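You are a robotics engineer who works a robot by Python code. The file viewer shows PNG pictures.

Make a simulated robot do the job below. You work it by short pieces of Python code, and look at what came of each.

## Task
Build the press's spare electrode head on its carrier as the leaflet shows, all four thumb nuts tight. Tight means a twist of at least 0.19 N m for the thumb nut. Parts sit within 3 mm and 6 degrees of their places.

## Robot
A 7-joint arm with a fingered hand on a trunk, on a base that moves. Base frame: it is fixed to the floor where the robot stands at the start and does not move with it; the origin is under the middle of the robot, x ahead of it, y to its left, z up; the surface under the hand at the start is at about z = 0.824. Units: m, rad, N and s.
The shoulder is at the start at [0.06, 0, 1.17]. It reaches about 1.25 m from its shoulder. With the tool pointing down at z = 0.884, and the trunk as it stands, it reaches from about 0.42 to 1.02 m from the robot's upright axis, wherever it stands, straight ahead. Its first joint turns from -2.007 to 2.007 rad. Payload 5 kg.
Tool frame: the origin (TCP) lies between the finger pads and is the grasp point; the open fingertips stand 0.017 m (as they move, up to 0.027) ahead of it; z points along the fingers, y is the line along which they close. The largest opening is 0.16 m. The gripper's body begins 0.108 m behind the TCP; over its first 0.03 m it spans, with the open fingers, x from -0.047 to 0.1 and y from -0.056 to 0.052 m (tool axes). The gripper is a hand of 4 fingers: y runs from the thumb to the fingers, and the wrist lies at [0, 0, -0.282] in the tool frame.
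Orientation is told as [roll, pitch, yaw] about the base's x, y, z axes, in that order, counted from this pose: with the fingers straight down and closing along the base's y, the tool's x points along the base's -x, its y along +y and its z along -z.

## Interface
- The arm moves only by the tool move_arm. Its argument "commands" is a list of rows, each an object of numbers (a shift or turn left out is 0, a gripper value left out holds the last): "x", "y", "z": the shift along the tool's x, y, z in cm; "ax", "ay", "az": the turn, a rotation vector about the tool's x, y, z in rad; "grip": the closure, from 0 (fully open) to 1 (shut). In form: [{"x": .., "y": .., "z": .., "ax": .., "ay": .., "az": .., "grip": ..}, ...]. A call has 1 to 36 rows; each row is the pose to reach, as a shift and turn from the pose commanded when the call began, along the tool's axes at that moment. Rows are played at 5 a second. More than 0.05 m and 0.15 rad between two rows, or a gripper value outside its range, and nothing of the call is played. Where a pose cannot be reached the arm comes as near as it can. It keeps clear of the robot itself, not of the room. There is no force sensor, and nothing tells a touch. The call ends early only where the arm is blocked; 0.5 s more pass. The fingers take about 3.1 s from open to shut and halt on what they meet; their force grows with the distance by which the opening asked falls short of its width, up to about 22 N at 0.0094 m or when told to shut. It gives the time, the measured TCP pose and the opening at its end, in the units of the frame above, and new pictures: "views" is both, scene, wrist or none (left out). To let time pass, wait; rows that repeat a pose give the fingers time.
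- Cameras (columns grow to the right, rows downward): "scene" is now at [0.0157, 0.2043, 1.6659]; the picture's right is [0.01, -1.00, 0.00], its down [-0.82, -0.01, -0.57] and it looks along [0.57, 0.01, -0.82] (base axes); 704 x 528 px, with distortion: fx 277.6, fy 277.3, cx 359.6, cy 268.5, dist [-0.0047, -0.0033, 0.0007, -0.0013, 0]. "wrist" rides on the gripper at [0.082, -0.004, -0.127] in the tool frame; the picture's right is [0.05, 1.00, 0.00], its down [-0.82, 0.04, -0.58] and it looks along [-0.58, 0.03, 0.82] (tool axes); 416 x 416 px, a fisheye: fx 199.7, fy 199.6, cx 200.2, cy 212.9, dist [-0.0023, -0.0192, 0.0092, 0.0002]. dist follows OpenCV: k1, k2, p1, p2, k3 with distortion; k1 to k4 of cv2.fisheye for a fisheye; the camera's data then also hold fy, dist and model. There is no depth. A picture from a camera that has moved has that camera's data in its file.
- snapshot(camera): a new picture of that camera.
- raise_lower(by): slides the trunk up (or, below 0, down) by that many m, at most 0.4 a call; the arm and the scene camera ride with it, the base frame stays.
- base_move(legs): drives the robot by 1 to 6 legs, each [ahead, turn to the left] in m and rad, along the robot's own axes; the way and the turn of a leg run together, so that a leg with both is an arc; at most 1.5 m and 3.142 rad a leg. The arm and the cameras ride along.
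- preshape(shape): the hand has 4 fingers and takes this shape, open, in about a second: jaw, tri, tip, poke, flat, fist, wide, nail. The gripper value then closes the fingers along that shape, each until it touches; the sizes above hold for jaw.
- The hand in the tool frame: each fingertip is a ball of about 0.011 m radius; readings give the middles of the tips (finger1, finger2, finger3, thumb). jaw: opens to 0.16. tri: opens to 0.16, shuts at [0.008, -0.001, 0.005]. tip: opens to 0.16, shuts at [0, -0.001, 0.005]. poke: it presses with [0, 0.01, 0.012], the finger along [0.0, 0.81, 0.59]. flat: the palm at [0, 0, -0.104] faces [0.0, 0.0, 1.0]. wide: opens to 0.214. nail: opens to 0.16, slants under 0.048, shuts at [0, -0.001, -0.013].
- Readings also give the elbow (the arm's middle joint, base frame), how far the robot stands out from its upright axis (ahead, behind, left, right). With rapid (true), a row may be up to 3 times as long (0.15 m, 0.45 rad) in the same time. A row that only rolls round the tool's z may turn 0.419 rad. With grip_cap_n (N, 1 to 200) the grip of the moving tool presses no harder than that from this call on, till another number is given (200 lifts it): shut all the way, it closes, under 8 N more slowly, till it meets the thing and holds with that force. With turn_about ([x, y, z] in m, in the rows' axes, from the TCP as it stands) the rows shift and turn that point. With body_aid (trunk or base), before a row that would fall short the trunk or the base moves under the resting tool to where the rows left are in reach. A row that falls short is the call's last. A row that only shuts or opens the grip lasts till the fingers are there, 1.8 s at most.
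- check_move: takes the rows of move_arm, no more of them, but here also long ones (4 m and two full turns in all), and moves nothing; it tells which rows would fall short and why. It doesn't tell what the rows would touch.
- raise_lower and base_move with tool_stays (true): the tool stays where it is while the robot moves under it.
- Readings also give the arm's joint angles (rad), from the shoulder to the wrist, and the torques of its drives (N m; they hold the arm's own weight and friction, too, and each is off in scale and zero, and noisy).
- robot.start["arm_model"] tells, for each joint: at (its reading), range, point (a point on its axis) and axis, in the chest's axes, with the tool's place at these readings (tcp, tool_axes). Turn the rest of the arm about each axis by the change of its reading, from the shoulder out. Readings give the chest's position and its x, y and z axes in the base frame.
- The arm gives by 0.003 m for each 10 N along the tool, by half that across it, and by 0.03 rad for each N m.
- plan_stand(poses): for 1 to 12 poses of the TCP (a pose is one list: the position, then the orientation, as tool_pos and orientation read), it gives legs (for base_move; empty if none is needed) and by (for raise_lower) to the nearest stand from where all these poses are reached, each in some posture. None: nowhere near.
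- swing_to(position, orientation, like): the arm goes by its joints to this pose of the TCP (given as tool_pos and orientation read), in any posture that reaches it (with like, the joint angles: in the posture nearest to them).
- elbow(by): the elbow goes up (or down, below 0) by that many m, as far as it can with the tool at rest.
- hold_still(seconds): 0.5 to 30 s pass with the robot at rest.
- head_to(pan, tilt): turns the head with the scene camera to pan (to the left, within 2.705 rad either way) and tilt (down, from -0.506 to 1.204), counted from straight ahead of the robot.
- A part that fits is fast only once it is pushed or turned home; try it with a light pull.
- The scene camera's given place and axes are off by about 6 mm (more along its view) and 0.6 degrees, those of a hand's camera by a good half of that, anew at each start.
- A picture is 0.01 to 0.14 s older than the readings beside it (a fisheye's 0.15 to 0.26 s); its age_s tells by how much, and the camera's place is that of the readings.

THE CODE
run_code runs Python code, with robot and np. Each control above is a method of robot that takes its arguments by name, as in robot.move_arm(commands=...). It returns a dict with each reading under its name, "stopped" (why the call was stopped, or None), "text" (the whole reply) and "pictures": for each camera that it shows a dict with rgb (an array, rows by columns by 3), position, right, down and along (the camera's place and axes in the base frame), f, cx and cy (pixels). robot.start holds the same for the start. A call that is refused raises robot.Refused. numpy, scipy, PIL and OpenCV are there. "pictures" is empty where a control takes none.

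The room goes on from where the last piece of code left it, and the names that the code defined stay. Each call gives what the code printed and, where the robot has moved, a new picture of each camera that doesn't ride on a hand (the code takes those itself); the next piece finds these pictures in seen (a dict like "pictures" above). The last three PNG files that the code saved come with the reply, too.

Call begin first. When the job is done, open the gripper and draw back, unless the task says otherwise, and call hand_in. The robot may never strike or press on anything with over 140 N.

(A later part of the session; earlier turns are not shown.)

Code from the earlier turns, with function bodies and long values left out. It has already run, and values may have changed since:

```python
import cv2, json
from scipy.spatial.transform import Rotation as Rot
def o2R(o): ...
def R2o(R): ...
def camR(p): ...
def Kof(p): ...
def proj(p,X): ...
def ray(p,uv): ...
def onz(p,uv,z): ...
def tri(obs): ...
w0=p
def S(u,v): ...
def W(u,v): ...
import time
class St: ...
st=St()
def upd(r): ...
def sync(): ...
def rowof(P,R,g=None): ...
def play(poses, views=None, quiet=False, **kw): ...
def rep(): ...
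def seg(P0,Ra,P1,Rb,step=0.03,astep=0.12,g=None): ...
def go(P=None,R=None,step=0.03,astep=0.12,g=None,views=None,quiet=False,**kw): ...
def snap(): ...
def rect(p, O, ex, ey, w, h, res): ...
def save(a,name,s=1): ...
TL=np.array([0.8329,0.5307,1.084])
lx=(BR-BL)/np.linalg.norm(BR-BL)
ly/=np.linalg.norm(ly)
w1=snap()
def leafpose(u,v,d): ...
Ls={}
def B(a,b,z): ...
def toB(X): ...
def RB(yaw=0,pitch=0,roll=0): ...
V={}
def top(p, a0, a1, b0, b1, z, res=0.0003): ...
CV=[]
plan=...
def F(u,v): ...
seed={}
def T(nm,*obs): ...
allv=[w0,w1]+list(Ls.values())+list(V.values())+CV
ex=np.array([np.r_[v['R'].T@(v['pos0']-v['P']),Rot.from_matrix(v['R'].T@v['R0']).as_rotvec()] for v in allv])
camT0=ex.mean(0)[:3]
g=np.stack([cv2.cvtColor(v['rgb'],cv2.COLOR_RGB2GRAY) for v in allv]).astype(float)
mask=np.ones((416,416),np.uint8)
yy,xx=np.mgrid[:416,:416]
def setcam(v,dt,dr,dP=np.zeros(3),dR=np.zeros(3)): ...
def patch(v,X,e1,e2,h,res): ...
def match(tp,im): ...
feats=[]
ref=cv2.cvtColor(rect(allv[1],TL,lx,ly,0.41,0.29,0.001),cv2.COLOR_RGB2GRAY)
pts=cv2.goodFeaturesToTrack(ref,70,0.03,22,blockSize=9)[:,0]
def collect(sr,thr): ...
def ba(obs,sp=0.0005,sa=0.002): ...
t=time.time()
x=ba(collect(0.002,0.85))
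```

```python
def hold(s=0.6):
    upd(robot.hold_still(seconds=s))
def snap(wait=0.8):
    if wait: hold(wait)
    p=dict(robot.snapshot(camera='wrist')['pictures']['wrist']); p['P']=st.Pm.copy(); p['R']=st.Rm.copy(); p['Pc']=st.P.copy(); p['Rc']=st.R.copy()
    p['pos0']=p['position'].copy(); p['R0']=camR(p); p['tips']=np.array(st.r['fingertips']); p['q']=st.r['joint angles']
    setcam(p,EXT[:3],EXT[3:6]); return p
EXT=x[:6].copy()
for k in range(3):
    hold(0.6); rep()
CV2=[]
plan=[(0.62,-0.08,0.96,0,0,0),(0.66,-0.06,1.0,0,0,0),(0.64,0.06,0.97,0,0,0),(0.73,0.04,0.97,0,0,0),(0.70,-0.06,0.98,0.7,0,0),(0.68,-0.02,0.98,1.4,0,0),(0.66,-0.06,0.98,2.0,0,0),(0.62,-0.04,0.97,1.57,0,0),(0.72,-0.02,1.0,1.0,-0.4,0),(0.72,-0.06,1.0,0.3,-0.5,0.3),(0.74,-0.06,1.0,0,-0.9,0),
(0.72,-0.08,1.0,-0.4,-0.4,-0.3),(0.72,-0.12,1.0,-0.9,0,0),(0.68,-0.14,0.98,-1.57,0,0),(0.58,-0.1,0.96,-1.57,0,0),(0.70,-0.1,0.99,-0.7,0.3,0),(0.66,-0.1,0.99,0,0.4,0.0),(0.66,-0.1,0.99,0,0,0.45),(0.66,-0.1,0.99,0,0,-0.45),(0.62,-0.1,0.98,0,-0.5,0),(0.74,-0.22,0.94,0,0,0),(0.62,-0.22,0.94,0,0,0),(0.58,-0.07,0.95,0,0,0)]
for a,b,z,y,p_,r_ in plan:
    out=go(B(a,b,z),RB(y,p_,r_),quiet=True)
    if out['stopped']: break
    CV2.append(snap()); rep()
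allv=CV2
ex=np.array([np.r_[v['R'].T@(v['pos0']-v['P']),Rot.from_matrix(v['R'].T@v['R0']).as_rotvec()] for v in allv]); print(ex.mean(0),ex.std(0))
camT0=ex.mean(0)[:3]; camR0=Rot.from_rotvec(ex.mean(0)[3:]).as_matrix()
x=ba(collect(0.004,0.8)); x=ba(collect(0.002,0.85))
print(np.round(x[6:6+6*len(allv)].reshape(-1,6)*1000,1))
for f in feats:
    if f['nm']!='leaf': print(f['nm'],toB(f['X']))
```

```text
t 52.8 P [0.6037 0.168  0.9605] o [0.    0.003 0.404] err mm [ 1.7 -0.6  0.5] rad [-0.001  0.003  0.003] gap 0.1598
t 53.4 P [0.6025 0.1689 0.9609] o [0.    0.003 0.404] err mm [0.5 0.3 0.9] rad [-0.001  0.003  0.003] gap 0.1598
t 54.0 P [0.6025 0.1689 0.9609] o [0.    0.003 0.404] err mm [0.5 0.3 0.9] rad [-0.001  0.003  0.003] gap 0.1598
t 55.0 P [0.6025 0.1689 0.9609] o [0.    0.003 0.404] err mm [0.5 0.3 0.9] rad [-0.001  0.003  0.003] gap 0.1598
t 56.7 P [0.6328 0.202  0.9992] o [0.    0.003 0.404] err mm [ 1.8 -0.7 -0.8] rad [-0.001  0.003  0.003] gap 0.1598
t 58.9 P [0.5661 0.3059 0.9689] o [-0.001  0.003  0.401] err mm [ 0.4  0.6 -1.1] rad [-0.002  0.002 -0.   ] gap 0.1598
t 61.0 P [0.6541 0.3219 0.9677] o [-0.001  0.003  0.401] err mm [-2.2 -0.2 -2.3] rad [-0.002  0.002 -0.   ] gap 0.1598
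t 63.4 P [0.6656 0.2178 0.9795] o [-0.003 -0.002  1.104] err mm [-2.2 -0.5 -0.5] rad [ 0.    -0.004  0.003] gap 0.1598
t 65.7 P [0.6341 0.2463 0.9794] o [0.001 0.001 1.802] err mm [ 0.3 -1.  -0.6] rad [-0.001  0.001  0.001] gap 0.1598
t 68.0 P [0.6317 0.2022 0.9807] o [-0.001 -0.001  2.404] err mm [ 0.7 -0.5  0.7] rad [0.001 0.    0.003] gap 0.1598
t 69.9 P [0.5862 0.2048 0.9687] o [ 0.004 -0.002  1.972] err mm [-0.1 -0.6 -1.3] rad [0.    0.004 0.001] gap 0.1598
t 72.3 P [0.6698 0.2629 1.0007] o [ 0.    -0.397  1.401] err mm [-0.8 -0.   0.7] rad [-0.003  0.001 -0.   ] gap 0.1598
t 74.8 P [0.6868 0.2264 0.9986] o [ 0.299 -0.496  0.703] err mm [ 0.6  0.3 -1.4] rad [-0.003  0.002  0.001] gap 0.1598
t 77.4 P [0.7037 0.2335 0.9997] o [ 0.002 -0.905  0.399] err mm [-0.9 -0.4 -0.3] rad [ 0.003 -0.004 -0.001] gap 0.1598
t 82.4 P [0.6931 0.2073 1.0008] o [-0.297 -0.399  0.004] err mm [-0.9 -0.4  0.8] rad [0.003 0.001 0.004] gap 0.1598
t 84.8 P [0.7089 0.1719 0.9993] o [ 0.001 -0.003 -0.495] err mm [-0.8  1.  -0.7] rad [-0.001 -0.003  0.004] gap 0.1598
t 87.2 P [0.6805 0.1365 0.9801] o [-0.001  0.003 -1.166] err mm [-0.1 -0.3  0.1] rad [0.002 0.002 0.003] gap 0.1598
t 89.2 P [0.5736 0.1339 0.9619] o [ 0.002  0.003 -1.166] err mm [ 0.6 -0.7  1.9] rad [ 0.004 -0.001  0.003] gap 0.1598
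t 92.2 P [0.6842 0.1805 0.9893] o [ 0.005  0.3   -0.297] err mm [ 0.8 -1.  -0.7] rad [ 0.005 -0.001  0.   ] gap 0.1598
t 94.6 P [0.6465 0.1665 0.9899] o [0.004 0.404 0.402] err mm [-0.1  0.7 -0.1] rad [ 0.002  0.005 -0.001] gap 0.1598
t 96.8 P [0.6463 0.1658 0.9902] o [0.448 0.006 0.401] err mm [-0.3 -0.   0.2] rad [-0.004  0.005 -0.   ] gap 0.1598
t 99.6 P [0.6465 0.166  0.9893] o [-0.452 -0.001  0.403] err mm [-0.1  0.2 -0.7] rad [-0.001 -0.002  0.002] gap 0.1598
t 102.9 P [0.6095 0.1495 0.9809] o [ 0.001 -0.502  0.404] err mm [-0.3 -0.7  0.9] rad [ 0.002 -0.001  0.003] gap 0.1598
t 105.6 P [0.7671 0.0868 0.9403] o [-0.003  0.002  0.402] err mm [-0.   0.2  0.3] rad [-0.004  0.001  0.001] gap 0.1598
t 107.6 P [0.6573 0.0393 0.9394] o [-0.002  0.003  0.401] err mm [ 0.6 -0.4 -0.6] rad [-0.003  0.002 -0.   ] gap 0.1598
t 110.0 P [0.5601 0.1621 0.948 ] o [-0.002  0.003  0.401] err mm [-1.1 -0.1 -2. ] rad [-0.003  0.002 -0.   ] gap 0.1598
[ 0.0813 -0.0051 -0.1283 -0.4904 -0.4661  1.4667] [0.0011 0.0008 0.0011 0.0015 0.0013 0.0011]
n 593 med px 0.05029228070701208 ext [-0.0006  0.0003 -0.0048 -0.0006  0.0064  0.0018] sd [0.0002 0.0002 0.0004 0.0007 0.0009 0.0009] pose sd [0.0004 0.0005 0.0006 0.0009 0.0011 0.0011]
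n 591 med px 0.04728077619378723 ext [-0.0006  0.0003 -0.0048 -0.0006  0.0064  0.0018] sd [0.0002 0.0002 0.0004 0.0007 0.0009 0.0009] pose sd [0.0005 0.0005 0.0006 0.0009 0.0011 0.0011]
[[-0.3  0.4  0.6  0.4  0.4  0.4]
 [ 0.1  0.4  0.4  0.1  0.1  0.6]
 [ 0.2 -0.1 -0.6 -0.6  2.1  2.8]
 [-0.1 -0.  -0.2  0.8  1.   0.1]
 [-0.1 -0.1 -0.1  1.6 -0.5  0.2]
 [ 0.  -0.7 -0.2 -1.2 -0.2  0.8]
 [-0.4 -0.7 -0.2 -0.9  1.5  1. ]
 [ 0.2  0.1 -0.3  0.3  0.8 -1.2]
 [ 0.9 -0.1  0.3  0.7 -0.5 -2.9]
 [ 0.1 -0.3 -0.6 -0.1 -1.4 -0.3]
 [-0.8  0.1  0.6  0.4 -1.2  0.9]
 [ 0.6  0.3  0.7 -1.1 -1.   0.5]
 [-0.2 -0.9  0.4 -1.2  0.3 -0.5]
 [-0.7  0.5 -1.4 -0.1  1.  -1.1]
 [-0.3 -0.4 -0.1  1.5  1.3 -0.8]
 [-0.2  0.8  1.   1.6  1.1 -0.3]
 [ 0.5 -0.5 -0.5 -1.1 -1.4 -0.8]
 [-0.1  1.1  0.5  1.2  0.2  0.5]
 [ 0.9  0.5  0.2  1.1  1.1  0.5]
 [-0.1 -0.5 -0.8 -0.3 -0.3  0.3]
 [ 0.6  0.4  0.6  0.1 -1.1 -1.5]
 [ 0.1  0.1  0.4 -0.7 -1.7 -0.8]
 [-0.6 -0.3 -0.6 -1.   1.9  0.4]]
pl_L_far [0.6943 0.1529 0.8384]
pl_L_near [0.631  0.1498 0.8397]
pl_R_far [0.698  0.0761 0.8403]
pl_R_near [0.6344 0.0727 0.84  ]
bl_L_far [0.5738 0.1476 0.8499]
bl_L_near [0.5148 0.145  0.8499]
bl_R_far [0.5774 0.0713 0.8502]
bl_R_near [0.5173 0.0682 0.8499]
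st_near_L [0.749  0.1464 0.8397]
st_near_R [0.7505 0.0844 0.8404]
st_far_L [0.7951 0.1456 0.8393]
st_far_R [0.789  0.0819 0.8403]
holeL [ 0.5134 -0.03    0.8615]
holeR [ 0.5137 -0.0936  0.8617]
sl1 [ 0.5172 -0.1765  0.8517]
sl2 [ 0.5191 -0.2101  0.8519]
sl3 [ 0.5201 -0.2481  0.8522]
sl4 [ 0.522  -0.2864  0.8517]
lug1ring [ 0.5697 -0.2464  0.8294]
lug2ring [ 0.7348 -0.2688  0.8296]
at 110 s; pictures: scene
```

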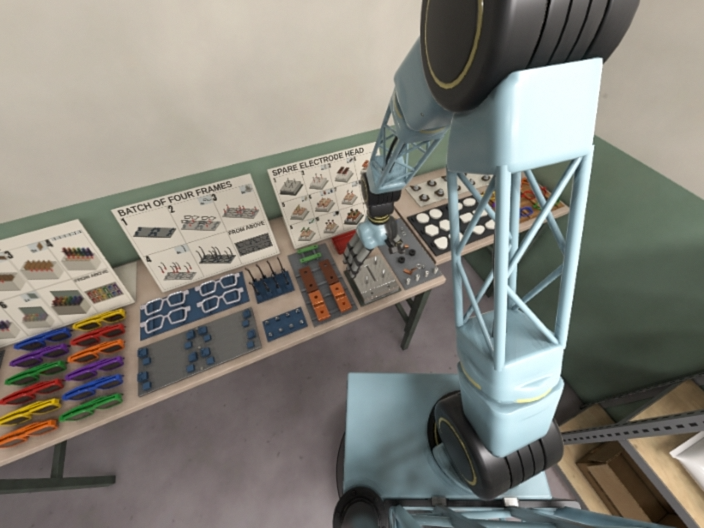

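```python
EXT=x[:6].copy()
for key in [('Pc','Rc'),('P','R')]:
    e=np.array([np.r_[v[key[1]].T@(v['position']-v[key[0]]),Rot.from_matrix(v[key[1]].T@camR(v)).as_rotvec()] for v in allv]); print(key,e.mean(0),e.std(0))
e=np.array([np.r_[v['R'].T@(v['position']-v['P']),Rot.from_matrix(v['R'].T@camR(v)).as_rotvec()] for v in allv]).mean(0)
cT=e[:3].copy(); cR=Rot.from_rotvec(e[3:]).as_matrix()
def toolof(v):
    R=camR(v)@cR.T; return v['position']-R@cT,R
for v in allv:
    P,R=toolof(v); print(np.round(toB(P-v['Pc'])*1000,1),np.round(toB(Rot.from_matrix(R@v['Rc'].T).as_rotvec())*1000,1),'|',np.round(toB(P-v['P'])*1000,1),np.round(toB(Rot.from_matrix(R@v['R'].T).as_rotvec())*1000,1))
print(robot.hold_still(seconds=0.5)['text'])
```

```text
('Pc', 'Rc') [ 0.0808 -0.0048 -0.133  -0.4954 -0.4598  1.4657] [0.0013 0.0008 0.0007 0.003  0.0022 0.0016]
('P', 'R') [ 0.0808 -0.0048 -0.1331 -0.496  -0.4611  1.4664] [0.001  0.0008 0.0008 0.0015 0.0018 0.0011]
[ 0.3 -0.3  0.3] [-0.3  4.1  1.5] | [-0.3 -0.4 -0.6] [-0.3  1.1 -1.1]
[ 0.5 -1.  -0.7] [0.2 4.1 1.5] | [-0.9  0.3  0.1] [ 0.2  1.1 -1. ]
[ 0.1  0.5 -0.7] [-0.6  5.4  1.9] | [-0.6  0.1  0.4] [0.4 2.4 2.3]
[-1.5  0.6 -0.9] [0.  4.5 1.5] | [ 0.6 -0.1  1.4] [1.  1.5 1.9]
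[-2.5 -1.2 -0.6] [-0.6 -3.5  2. ] | [-0.3 -1.6 -0.1] [ 0.4 -0.  -0.6]
[-0.4 -2.   0.1] [-1.8  0.1  1.1] | [-0.3 -0.9  0.7] [-1.  -1.   0.6]
[ 0.1 -2.5  1. ] [-1.  -1.   1.9] | [-0.4 -1.8  0.3] [-2.4 -0.5 -0.7]
[-0.1 -2.9 -0.6] [ 2.3  3.7 -0.2] | [ 0.3 -2.4  0.7] [ 0.3 -0.3 -0.8]
[-0.2  0.1  0.5] [-2.3 -1.1 -2.6] | [ 0.5 -0.2 -0.2] [ 0.3 -2.7 -2.2]
[ 0.3 -0.1 -0.5] [-1.3  0.3  1.4] | [-0.4 -0.1  0.9] [ 0.7 -3.3  0.3]
[ 1.4 -0.   0.5] [ 1.2 -5.4  3.1] | [2.4 0.  0.8] [-0.1 -0.4  4. ]
[ 0.7 -1.2 -0.5] [ 0.  -1.4  2.9] | [ 1.7 -1.2 -1.3] [-2.9 -1.3 -0.9]
[1.  0.1 0.4] [-1.4 -3.2  2. ] | [ 1.3 -1.2  1.1] [ 0.3 -0.5 -1.5]
[ 1.3 -1.2  0. ] [2.  1.1 1.9] | [ 1.6 -0.9 -0.1] [-1.   0.1 -0.7]
[ 0.7 -1.   0.4] [3.1 0.4 2.1] | [ 0.4 -0.2 -1.5] [ 0.1  2.4 -0.5]
[ 0.6 -0.8 -0.8] [ 4.1 -0.7  0.4] | [ 0.3  0.4 -0.1] [0.5 2.3 0.3]
[-0.4 -0.3  0.4] [ 3.6  3.1 -0.9] | [-0.5 -0.9  0.5] [-0.  -0.9  0.1]
[-0.6  0.6  0.7] [-0.8  4.4 -1.4] | [-0.3  0.6  0.5] [ 1.2 -1.6 -1. ]
[ 0.4 -1.5 -0.1] [-0.2 -0.8  1.6] | [ 0.4 -1.7  0.6] [1.8 0.2 0. ]
[ 0.3 -0.   0.1] [-0.9 -0.5  4.5] | [ 0.9  0.5 -0.8] [-1.8  1.5  1.4]
[-0.2 -0.6  0.8] [-0.5  1.3 -1.5] | [-0.2 -0.7  0.5] [ 2.5 -0.7 -2. ]
[ 0.2 -1.1 -0.2] [-2.6  1.1 -0.9] | [-0.2 -0.4  0.4] [-0.6 -1.9 -0.5]
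[ 0.2  0.5 -1.5] [-1.3  4.2  0.3] | [1.3 0.1 0.5] [0.7 1.2 0.7]
t: 110.5
tool_pos: [0.5601, 0.1621, 0.948]
orientation: [-0.002, 0.003, 0.401]
finger_gap: 0.1598
shape: jaw
fingertips: [[0.0296, 0.0902, 0.0055], [-0.0003, 0.0897, 0.0066], [-0.0309, 0.09, 0.0062], [-0.0002, -0.0916, 0.0043]]
joint angles: [-0.375, 0.442, -0.072, 2.157, 0.056, 0.545, -1.709]
joint torques: [0.46, -28.72, -0.27, -10.96, 0.09, -0.21, -0.59]
elbow: [0.295, 0.0911, 1.6002]
trunk travel left (down, up): [-0.525, 0.465]
robot x, y, heading: [-0.0012, 0.0008, 0.003]
stands out: [0.625, 0.31, 0.35, 0.35]
chest position: [-0.0, 0.0003, 1.1698]
chest axes: [[1.0, 0.0, -0.0001], [0.0, 1.0, -0.0002], [0.0001, 0.0002, 1.0]]
head pan, tilt: [0.012, 0.958]
at 110 s; pictures: scene
```

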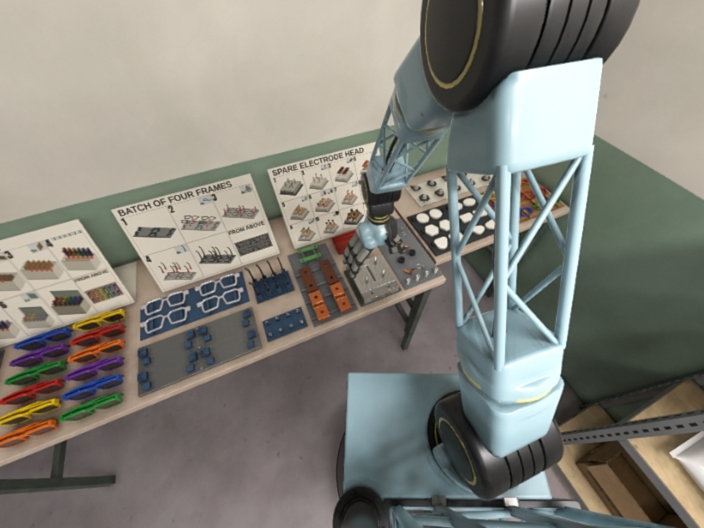

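```python
go(B(0.64,-0.1,1.02))
def grip(g,n=1,quiet=False,**kw):
    r=play([(st.P,st.R,g)]*n,quiet=True,**kw)
    if not quiet: print('grip',g,'gap',st.r['finger_gap'],st.r['fingertips'])
    return r
def shape(s):
    r=robot.preshape(shape=s); upd(r); st.g=0; print(r['text'] if r['stopped'] else (s,r['finger_gap'],r['fingertips']))
ims=[]
for s_ in ['tip','nail','tri']:
    shape(s_)
    for g_ in [0.5,0.7,0.8,0.9,0.95,1.0]:
        grip(g_,3); 
        if g_ in(0.7,0.9,): ims.append(snap()['rgb'][::-1,::-1])
save(np.vstack([np.hstack(ims[0::2]),np.hstack(ims[1::2])]),'a.png',1.4)
```

```text
t 111.7 P [0.6257 0.1565 1.0194] o [0.    0.004 0.401] err mm [-2.5 -1.5 -0.6] rad [-0.002  0.004 -0.   ] gap 0.1598
('tip', 0.1598, [[0.0303, 0.1223, -0.013], [-0.0003, 0.0897, 0.0066], [-0.0296, 0.1234, -0.0128], [0.0004, -0.0931, 0.0036]])
grip 0.5 gap 0.0805 [[0.029, 0.1243, -0.015], [0.0008, 0.0497, 0.0065], [-0.0298, 0.1234, -0.014], [-0.0001, -0.0533, 0.0041]]
grip 0.7 gap 0.0485 [[0.0303, 0.124, -0.014], [0.0, 0.0339, 0.0058], [-0.0295, 0.1253, -0.0145], [0.0002, -0.0363, 0.004]]
grip 0.8 gap 0.0305 [[0.03, 0.1251, -0.0148], [0.0003, 0.0258, 0.0062], [-0.0295, 0.1253, -0.0145], [-0.0004, -0.0283, 0.0044]]
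grip 0.9 gap 0.0161 [[0.0302, 0.1249, -0.0151], [0.0004, 0.0182, 0.0059], [-0.03, 0.1214, -0.0104], [-0.0001, -0.0206, 0.0048]]
grip 0.95 gap 0.0078 [[0.0304, 0.1223, -0.0129], [0.0001, 0.0142, 0.0055], [-0.0296, 0.1223, -0.0116], [-0.0007, -0.0161, 0.0043]]
grip 1.0 gap 0.0 [[0.0308, 0.1119, -0.0045], [-0.0001, 0.0076, 0.0052], [-0.0301, 0.1123, -0.0056], [0.0001, -0.0099, 0.003]]
('nail', 0.1598, [[0.0309, 0.1242, -0.0141], [-0.0003, 0.0817, 0.0098], [-0.0304, 0.1236, -0.0139], [-0.0003, -0.0839, 0.0074]])
grip 0.5 gap 0.0799 [[0.0298, 0.1251, -0.0149], [0.0, 0.0491, 0.0058], [-0.0298, 0.1216, -0.0135], [-0.0005, -0.0521, 0.0038]]
grip 0.7 gap 0.0486 [[0.0304, 0.1234, -0.0142], [0.0005, 0.0336, -0.0122], [-0.0304, 0.1204, -0.0111], [-0.0003, -0.0373, -0.0131]]
grip 0.8 gap 0.0318 [[0.03, 0.1253, -0.015], [-0.0008, 0.0261, -0.0119], [-0.0304, 0.1211, -0.0122], [0.0001, -0.0297, -0.0142]]
grip 0.9 gap 0.0157 [[0.03, 0.1253, -0.015], [-0.0003, 0.0181, -0.013], [-0.0295, 0.1184, -0.0101], [0.0003, -0.021, -0.014]]
grip 0.95 gap 0.0076 [[0.0307, 0.124, -0.0146], [-0.0002, 0.0138, -0.0122], [-0.03, 0.1232, -0.0145], [-0.0002, -0.0173, -0.0145]]
grip 1.0 gap 0.0 [[0.0301, 0.1137, -0.0067], [-0.0004, 0.007, -0.0131], [-0.0305, 0.1136, -0.0069], [0.0003, -0.0099, -0.015]]
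('tri', 0.1595, [[0.031, 0.0909, 0.0059], [-0.0007, 0.0856, 0.0077], [-0.0305, 0.1255, -0.0155], [0.0001, -0.0859, 0.0068]])
grip 0.5 gap 0.0797 [[0.0301, 0.0497, 0.0055], [0.0002, 0.0508, 0.0058], [-0.0299, 0.1246, -0.0139], [0.0006, -0.0524, 0.0042]]
grip 0.7 gap 0.0467 [[0.0289, 0.0344, 0.0059], [-0.0001, 0.0343, 0.0057], [-0.0299, 0.1246, -0.0139], [-0.0004, -0.0357, 0.0037]]
grip 0.8 gap 0.0331 [[0.0303, 0.0264, 0.0058], [-0.0004, 0.0254, 0.0063], [-0.0304, 0.1241, -0.0153], [-0.0001, -0.0287, 0.0042]]
grip 0.9 gap 0.0162 [[0.0295, 0.0181, 0.0064], [-0.0002, 0.0176, 0.0058], [-0.0299, 0.1245, -0.0145], [-0.0004, -0.0199, 0.0044]]
grip 0.95 gap 0.007 [[0.0295, 0.0149, 0.0068], [0.0001, 0.0148, 0.0077], [-0.0304, 0.125, -0.0155], [0.0002, -0.0157, 0.0042]]
grip 1.0 gap 0.0 [[0.0297, -0.0064, -0.0002], [-0.0002, 0.0096, 0.0073], [-0.0293, 0.1106, -0.0032], [0.0003, -0.007, 0.0037]]
at 151 s; pictures: scene, a.png
```

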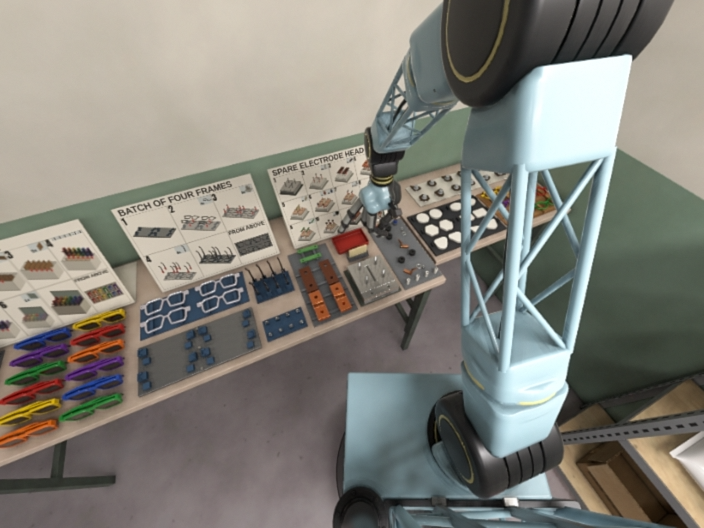

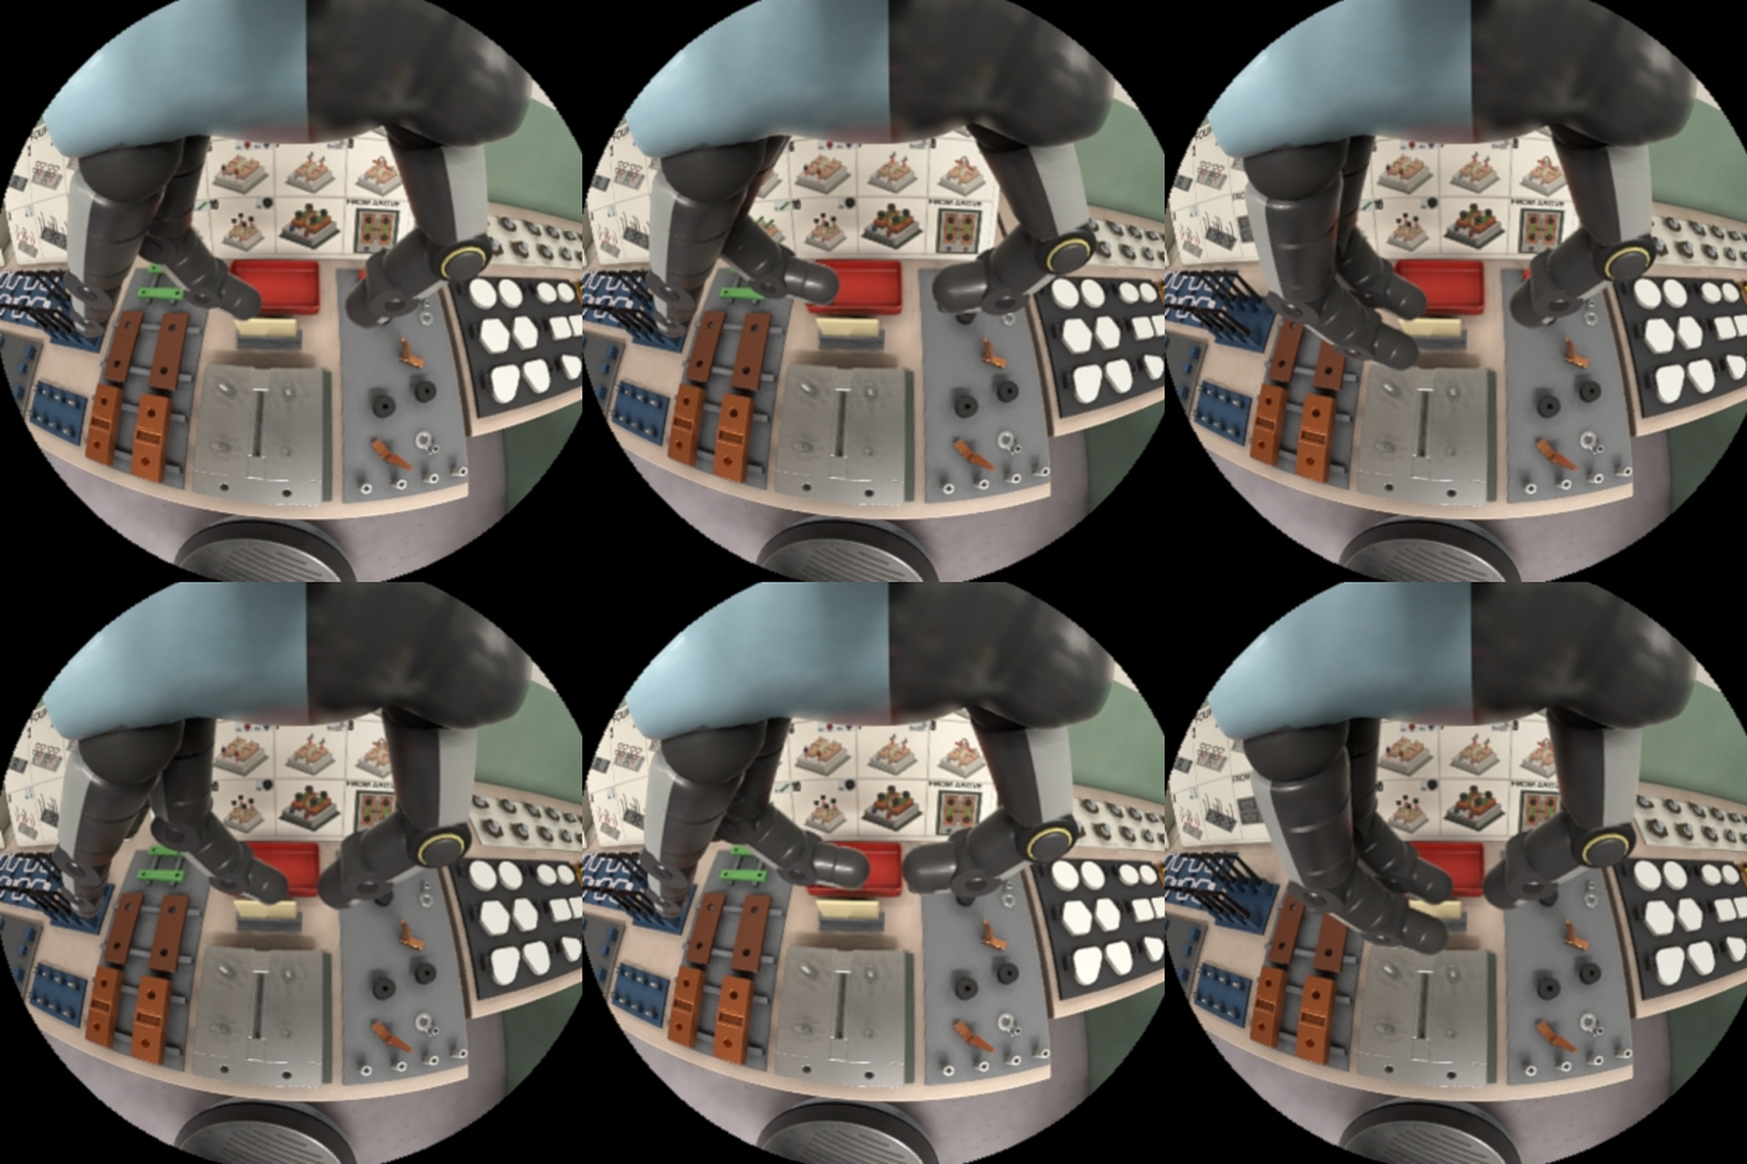

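```python
def toolview(p):
    q=dict(p); q['position']=cT.copy(); q['right'],q['down'],q['along']=cR.T; return q
def gridon(im,x0,y0,res,step,sx=1,sy=1,col=(255,255,0),lab=1000):
    im=im.copy(); h,w=im.shape[:2]; ov=im.copy()
    xs=np.arange(np.ceil(min(x0,x0+sx*w*res)/step),np.floor(max(x0,x0+sx*w*res)/step)+1)*step
    ys=np.arange(np.ceil(min(y0,y0+sy*h*res)/step),np.floor(max(y0,y0+sy*h*res)/step)+1)*step
    for x_ in xs:
        u=int(round((x_-x0)*sx/res-.5)); cv2.line(ov,(u,0),(u,h),col,1); cv2.putText(im,'%d'%round(x_*lab),(u+2,12),0,0.4,col,1);cv2.putText(ov,'%d'%round(x_*lab),(u+2,12),0,0.4,col,1)
    for y_ in ys:
        v=int(round((y_-y0)*sy/res-.5)); cv2.line(ov,(0,v),(w,v),col,1); cv2.putText(im,'%d'%round(y_*lab),(2,v-2),0,0.4,col,1); cv2.putText(ov,'%d'%round(y_*lab),(2,v-2),0,0.4,col,1)
    return cv2.addWeighted(ov,0.35,im,0.65,0)
def prof(p,y=0.13,z0=-0.1,z1=0.04,res=0.00025,x=0,step=0.01,gam=0.6):
    im=rect(toolview(p),np.array([x,y,z0]),np.array([0,-1.,0]),np.array([0,0,1.]),2*y,z1-z0,res)
    im=(255*(im/255.)**gam).astype(np.uint8)
    return gridon(im,y,z0,res,step,sx=-1)
shape('tip'); out=[]
for g_ in (0.75,0.9375):
    grip(g_,3); p=snap(); im=prof(p,z0=-0.08)
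    for t_ in p['tips'][[1,3]]:
        cv2.circle(im,(int((0.13-t_[1])/.00025),int((t_[2]+0.08)/.00025)),44,(255,0,0),1)
    out.append(im)
save(np.vstack(out),'a.png')
go(B(0.5,-0.0,1.3),RB(0,0.0,0))
s=robot.snapshot(camera='scene')['pictures']['scene']; uv=proj(s,st.P)[0].astype(int); print(uv)
save(s['rgb'][max(0,uv[1]-130):uv[1]+40,uv[0]-100:uv[0]+100],'b.png',5)
```

```text
('tip', 0.1598, [[0.0296, 0.1144, -0.0069], [-0.0003, 0.0877, 0.0074], [-0.0301, 0.1241, -0.0147], [-0.0005, -0.0855, 0.0076]])
grip 0.75 gap 0.0394 [[0.0291, 0.1244, -0.0147], [-0.0003, 0.0307, 0.0063], [-0.0302, 0.1232, -0.0126], [-0.0001, -0.0329, 0.0041]]
grip 0.9375 gap 0.01 [[0.0297, 0.1238, -0.0134], [0.0002, 0.0153, 0.0052], [-0.0297, 0.1236, -0.0141], [0.0002, -0.0172, 0.004]]
t 163.5 P [0.4592 0.1957 1.3008] o [-0.002 -0.001  0.4  ] err mm [-1.1  0.3  0.8] rad [-0.001 -0.002 -0.001] gap 0.0101
[366 191]
at 163 s; pictures: scene, a.png, b.png
```

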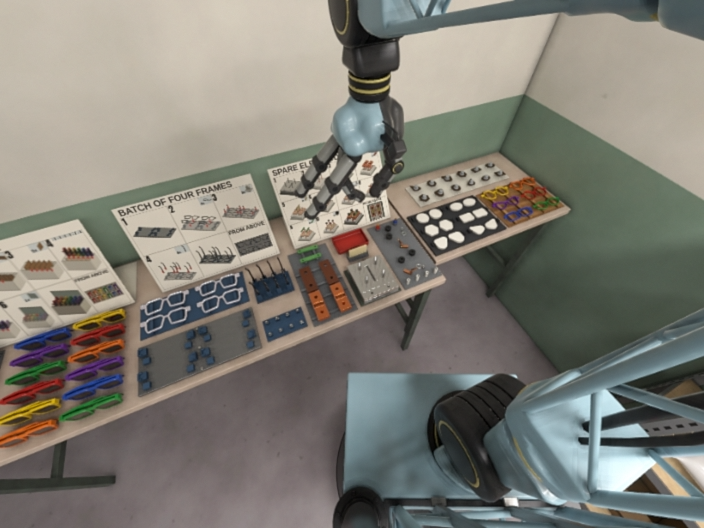

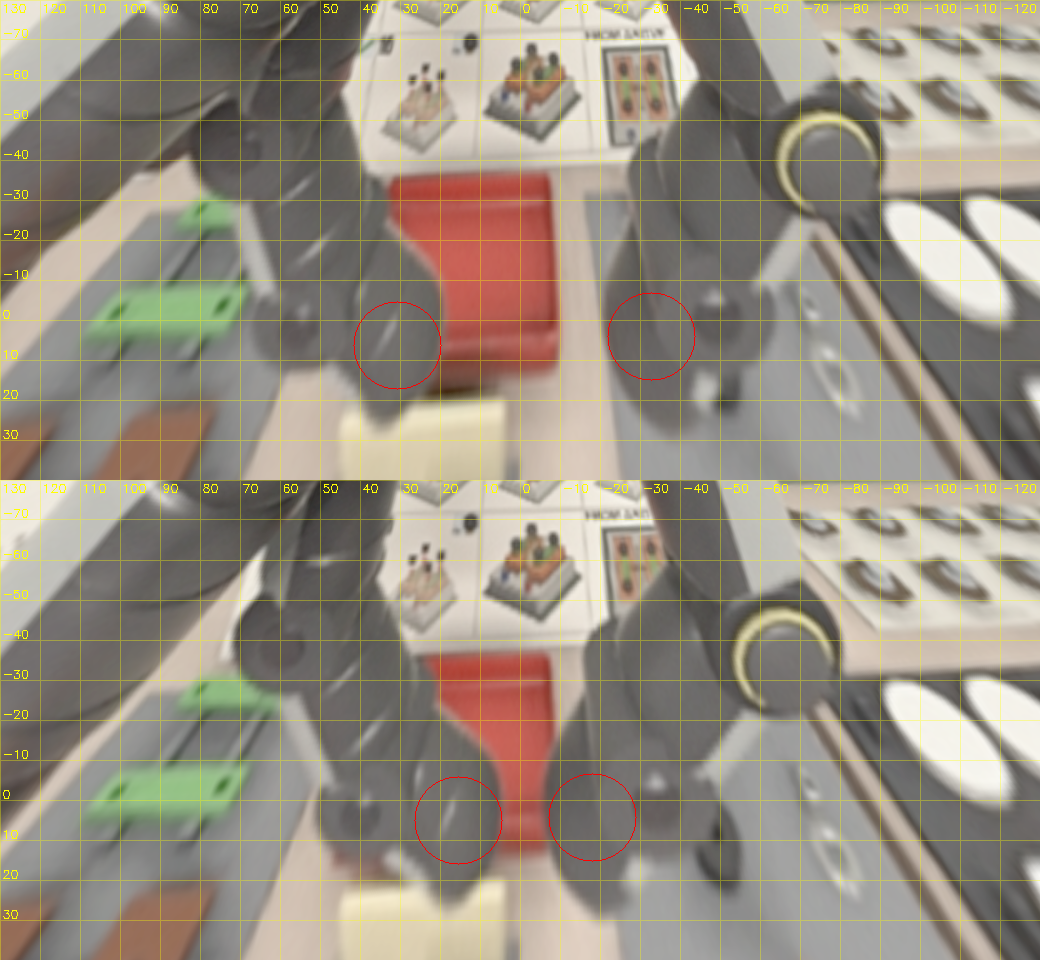

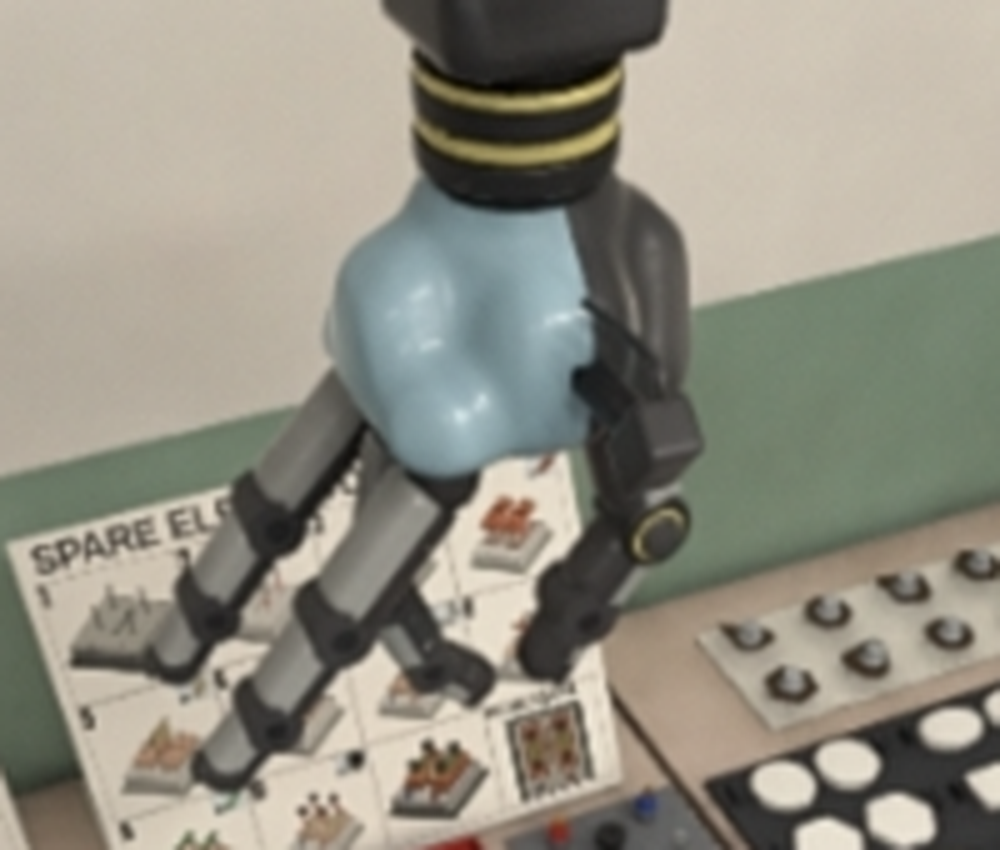

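```python
shape('jaw')
go(B(0.62,-0.2,1.05))
SV={}
def camgo(C,R,**kw): return go(C-R@cT,R,**kw)
Rs=RB(0,-1.1,0)
for nm,C in [('a',B(0.47,-0.23,0.93)),('b',B(0.52,-0.25,0.92)),('c',B(0.63,-0.24,0.93))]:
    P=C-Rs@cT; print(toB(P), robot.check_move(commands=[rowof(P,Rs)])['text'])
    out=camgo(C,Rs); SV[nm]=snap(); print(st.r['joint angles'],st.r['elbow'])
def persp(p,X,half=0.04,n=600,up=np.array([0,0,1.]),gam=1):
    d=X-p['position']; d/=np.linalg.norm(d); e1=np.cross(d,up); e1/=np.linalg.norm(e1); e2=np.cross(d,e1)
    im=rect(p,X-half*e1-half*e2,e1,e2,2*half*1.00001,2*half*1.00001,2*half/n)
    return (255*(im/255.)**gam).astype(np.uint8)
save(persp(SV['a'],B(0.56,-0.23,0.84),0.07,1000),'a.png')
save(persp(SV['b'],B(0.64,-0.23,0.84),0.07,1000),'b.png')
save(persp(SV['c'],B(0.75,-0.23,0.84),0.07,1000),'c.png')
```

```text
('jaw', 0.16, [[0.0301, 0.0907, 0.0078], [0.0003, 0.0882, 0.0071], [-0.0298, 0.0909, 0.0055], [0.0001, -0.0895, 0.0058]])
t 167.3 P [0.6499 0.0569 1.048 ] o [0.002 0.006 0.401] err mm [ 1.  -1.3 -2. ] rad [-0.001  0.006 -0.   ] gap 0.1599
[ 0.6253 -0.2252  0.9416] every row is in reach
fingertips at the last pose, as now bent (base frame): [[0.625, 0.114, 0.911], [0.633, 0.121, 0.939], [0.645, 0.128, 0.966], [0.703, -0.048, 0.94]]
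t 170.8 P [0.6638 0.0359 0.9429] o [-0.001 -1.098  0.403] err mm [ 0.2 -1.1  1.3] rad [-0.001  0.002  0.001] gap 0.1599
[1.014, 1.012, 0.918, 2.491, -0.236, -0.806, -2.435] [0.3194, -0.3555, 1.4131]
[ 0.6753 -0.2452  0.9316] every row is in reach
fingertips at the last pose, as now bent (base frame): [[0.679, 0.115, 0.901], [0.687, 0.123, 0.929], [0.699, 0.129, 0.956], [0.757, -0.047, 0.93]]
t 172.5 P [0.7161 0.0387 0.9315] o [-0.002 -1.099  0.403] err mm [-1.3  0.6 -0.1] rad [-0.001  0.001 -0.   ] gap 0.1599
[0.953, 1.044, 0.909, 2.367, -0.218, -0.742, -2.428] [0.3419, -0.3443, 1.3981]
[ 0.7853 -0.2352  0.9416] every row is in reach
fingertips at the last pose, as now bent (base frame): [[0.777, 0.167, 0.911], [0.784, 0.175, 0.939], [0.796, 0.181, 0.966], [0.854, 0.006, 0.94]]
t 174.6 P [0.8157 0.0898 0.9425] o [ 0.    -1.094  0.401] err mm [ 0.9 -0.5  0.9] rad [-0.002  0.006 -0.   ] gap 0.1599
[0.768, 1.049, 0.913, 2.149, -0.084, -0.654, -2.429] [0.4041, -0.283, 1.3957]
at 175 s; pictures: scene, a.png, b.png, c.png
```

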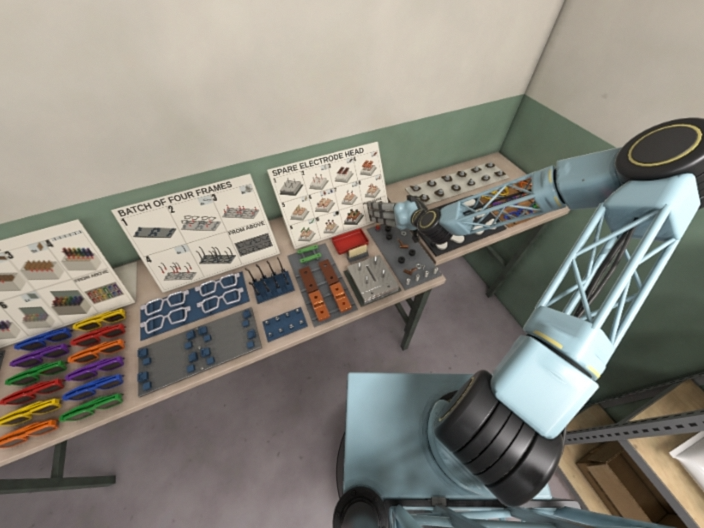

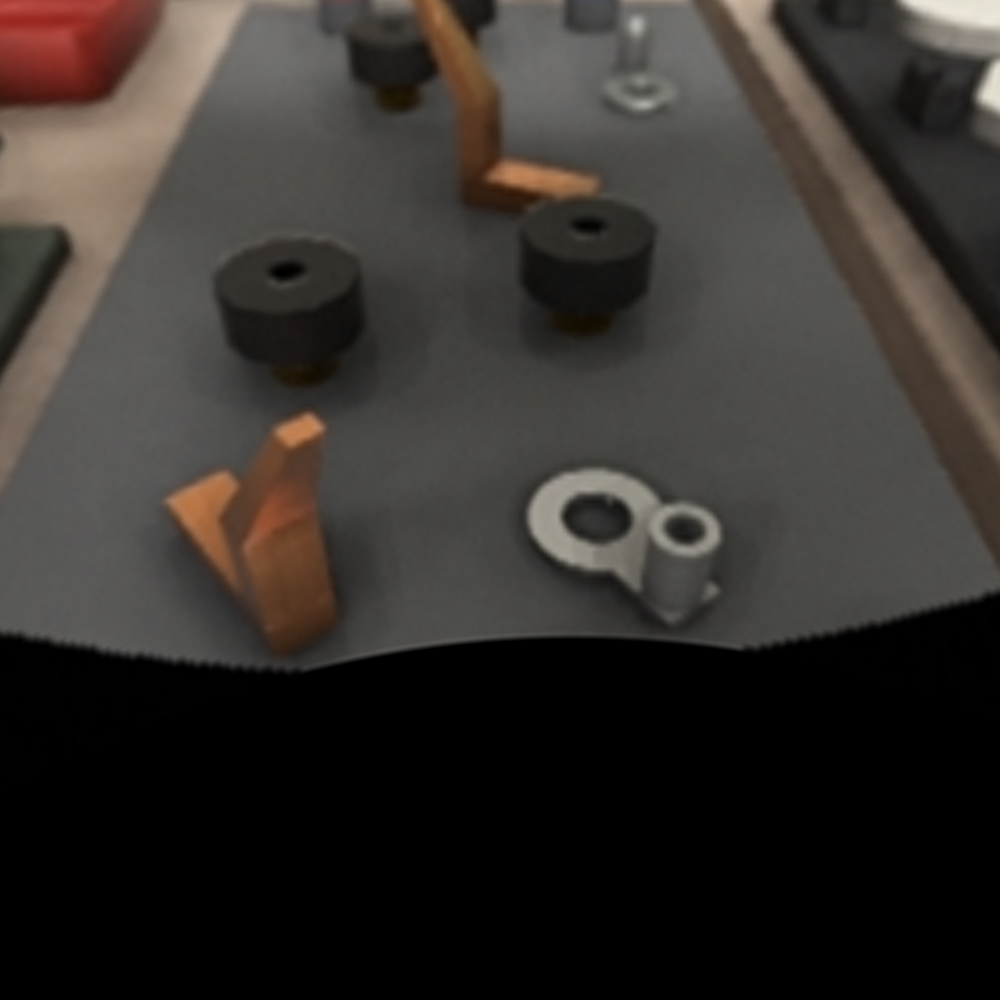

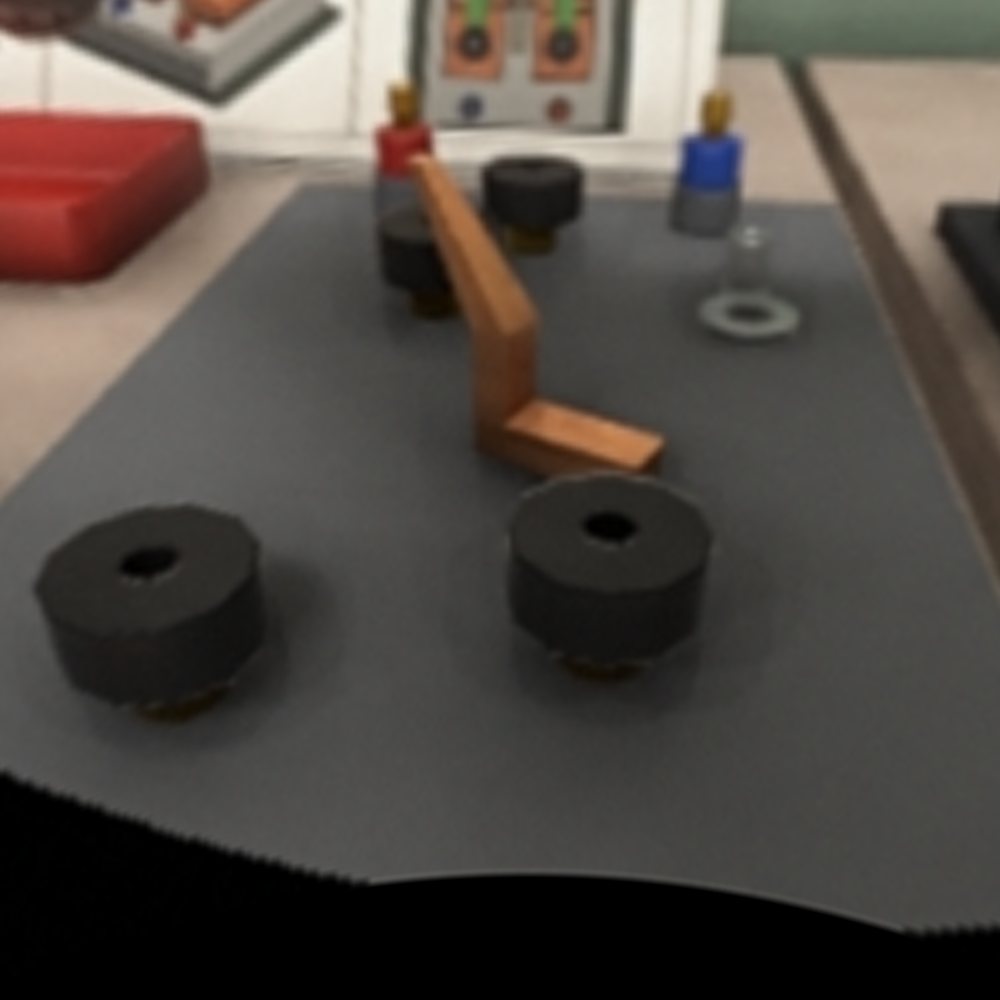

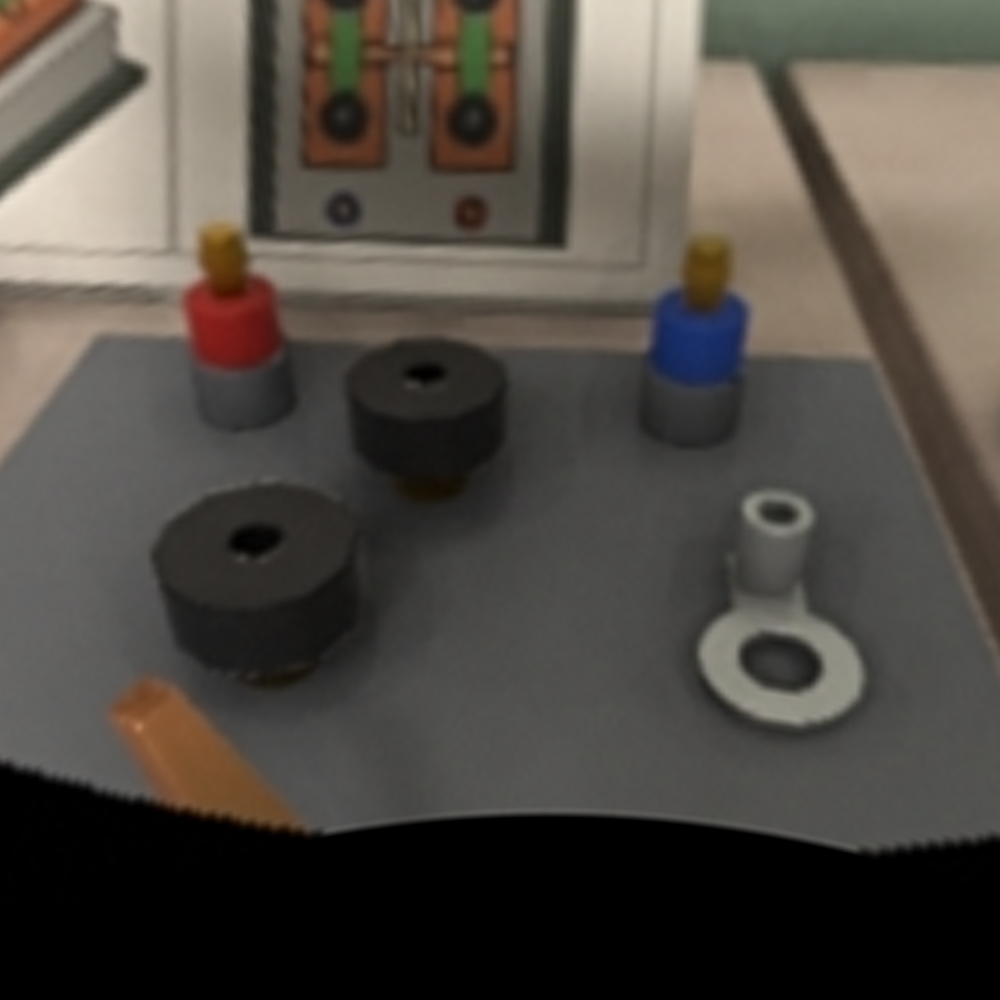

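```python
Rs=RB(0,-0.75,0)
go(B(0.62,-0.225,0.96),Rs)
camgo(B(0.45,-0.22,0.945),Rs); SV['d']=snap(); print(st.r['joint angles'],st.r['elbow'])
go(st.P+[0,0,0.05])
camgo(B(0.45,-0.06,0.995),Rs); SV['e']=snap(); print(st.r['joint angles'],st.r['elbow'])
camgo(B(0.53,-0.06,0.995),Rs); SV['f']=snap()
camgo(B(0.62,-0.05,0.975),Rs); SV['g']=snap()
save(persp(SV['d'],B(0.54,-0.23,0.84),0.08,1000),'a.png')
save(persp(SV['e'],B(0.57,-0.06,0.87),0.085,1000),'b.png')
save(persp(SV['g'],B(0.70,-0.06,0.85),0.08,1000),'c.png')
```

```text
t 177.1 P [0.6581 0.0339 0.9598] o [ 0.001 -0.75   0.398] err mm [-0.5 -1.2 -0.2] rad [ 0.001  0.    -0.003] gap 0.1599
t 178.2 P [0.6361 0.0349 0.9038] o [-0.001 -0.748  0.401] err mm [-0.1 -1.4  1.1] rad [-0.001  0.002 -0.001] gap 0.1599
[0.824, 0.787, 0.806, 2.454, 0.099, -0.524, -2.431] [0.339, -0.2531, 1.5003]
t 179.9 P [0.6371 0.0333 0.953 ] o [-0.001 -0.747  0.402] err mm [ 0.9 -3.   0.3] rad [-0.002  0.002 -0.   ] gap 0.1599
t 181.6 P [0.5853 0.1589 0.9529] o [-0.002 -0.748  0.402] err mm [ 11.6 -24.7   0.2] rad [-0.002  0.001 -0.001] gap 0.1599
[0.564, 0.625, 0.888, 2.56, 0.387, -0.639, -2.339] [0.3439, -0.1381, 1.5601]
t 183.5 P [0.6605 0.1911 0.9516] o [-0.001 -0.747  0.399] err mm [ 13.1 -23.7  -1.1] rad [-0.002  0.002 -0.003] gap 0.1599
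t 185.6 P [0.7394 0.2339 0.9318] o [ 0.    -0.748  0.399] err mm [ 13.1 -25.3  -0.9] rad [-0.001  0.002 -0.002] gap 0.1599
at 186 s; pictures: scene, a.png, b.png, c.png
```

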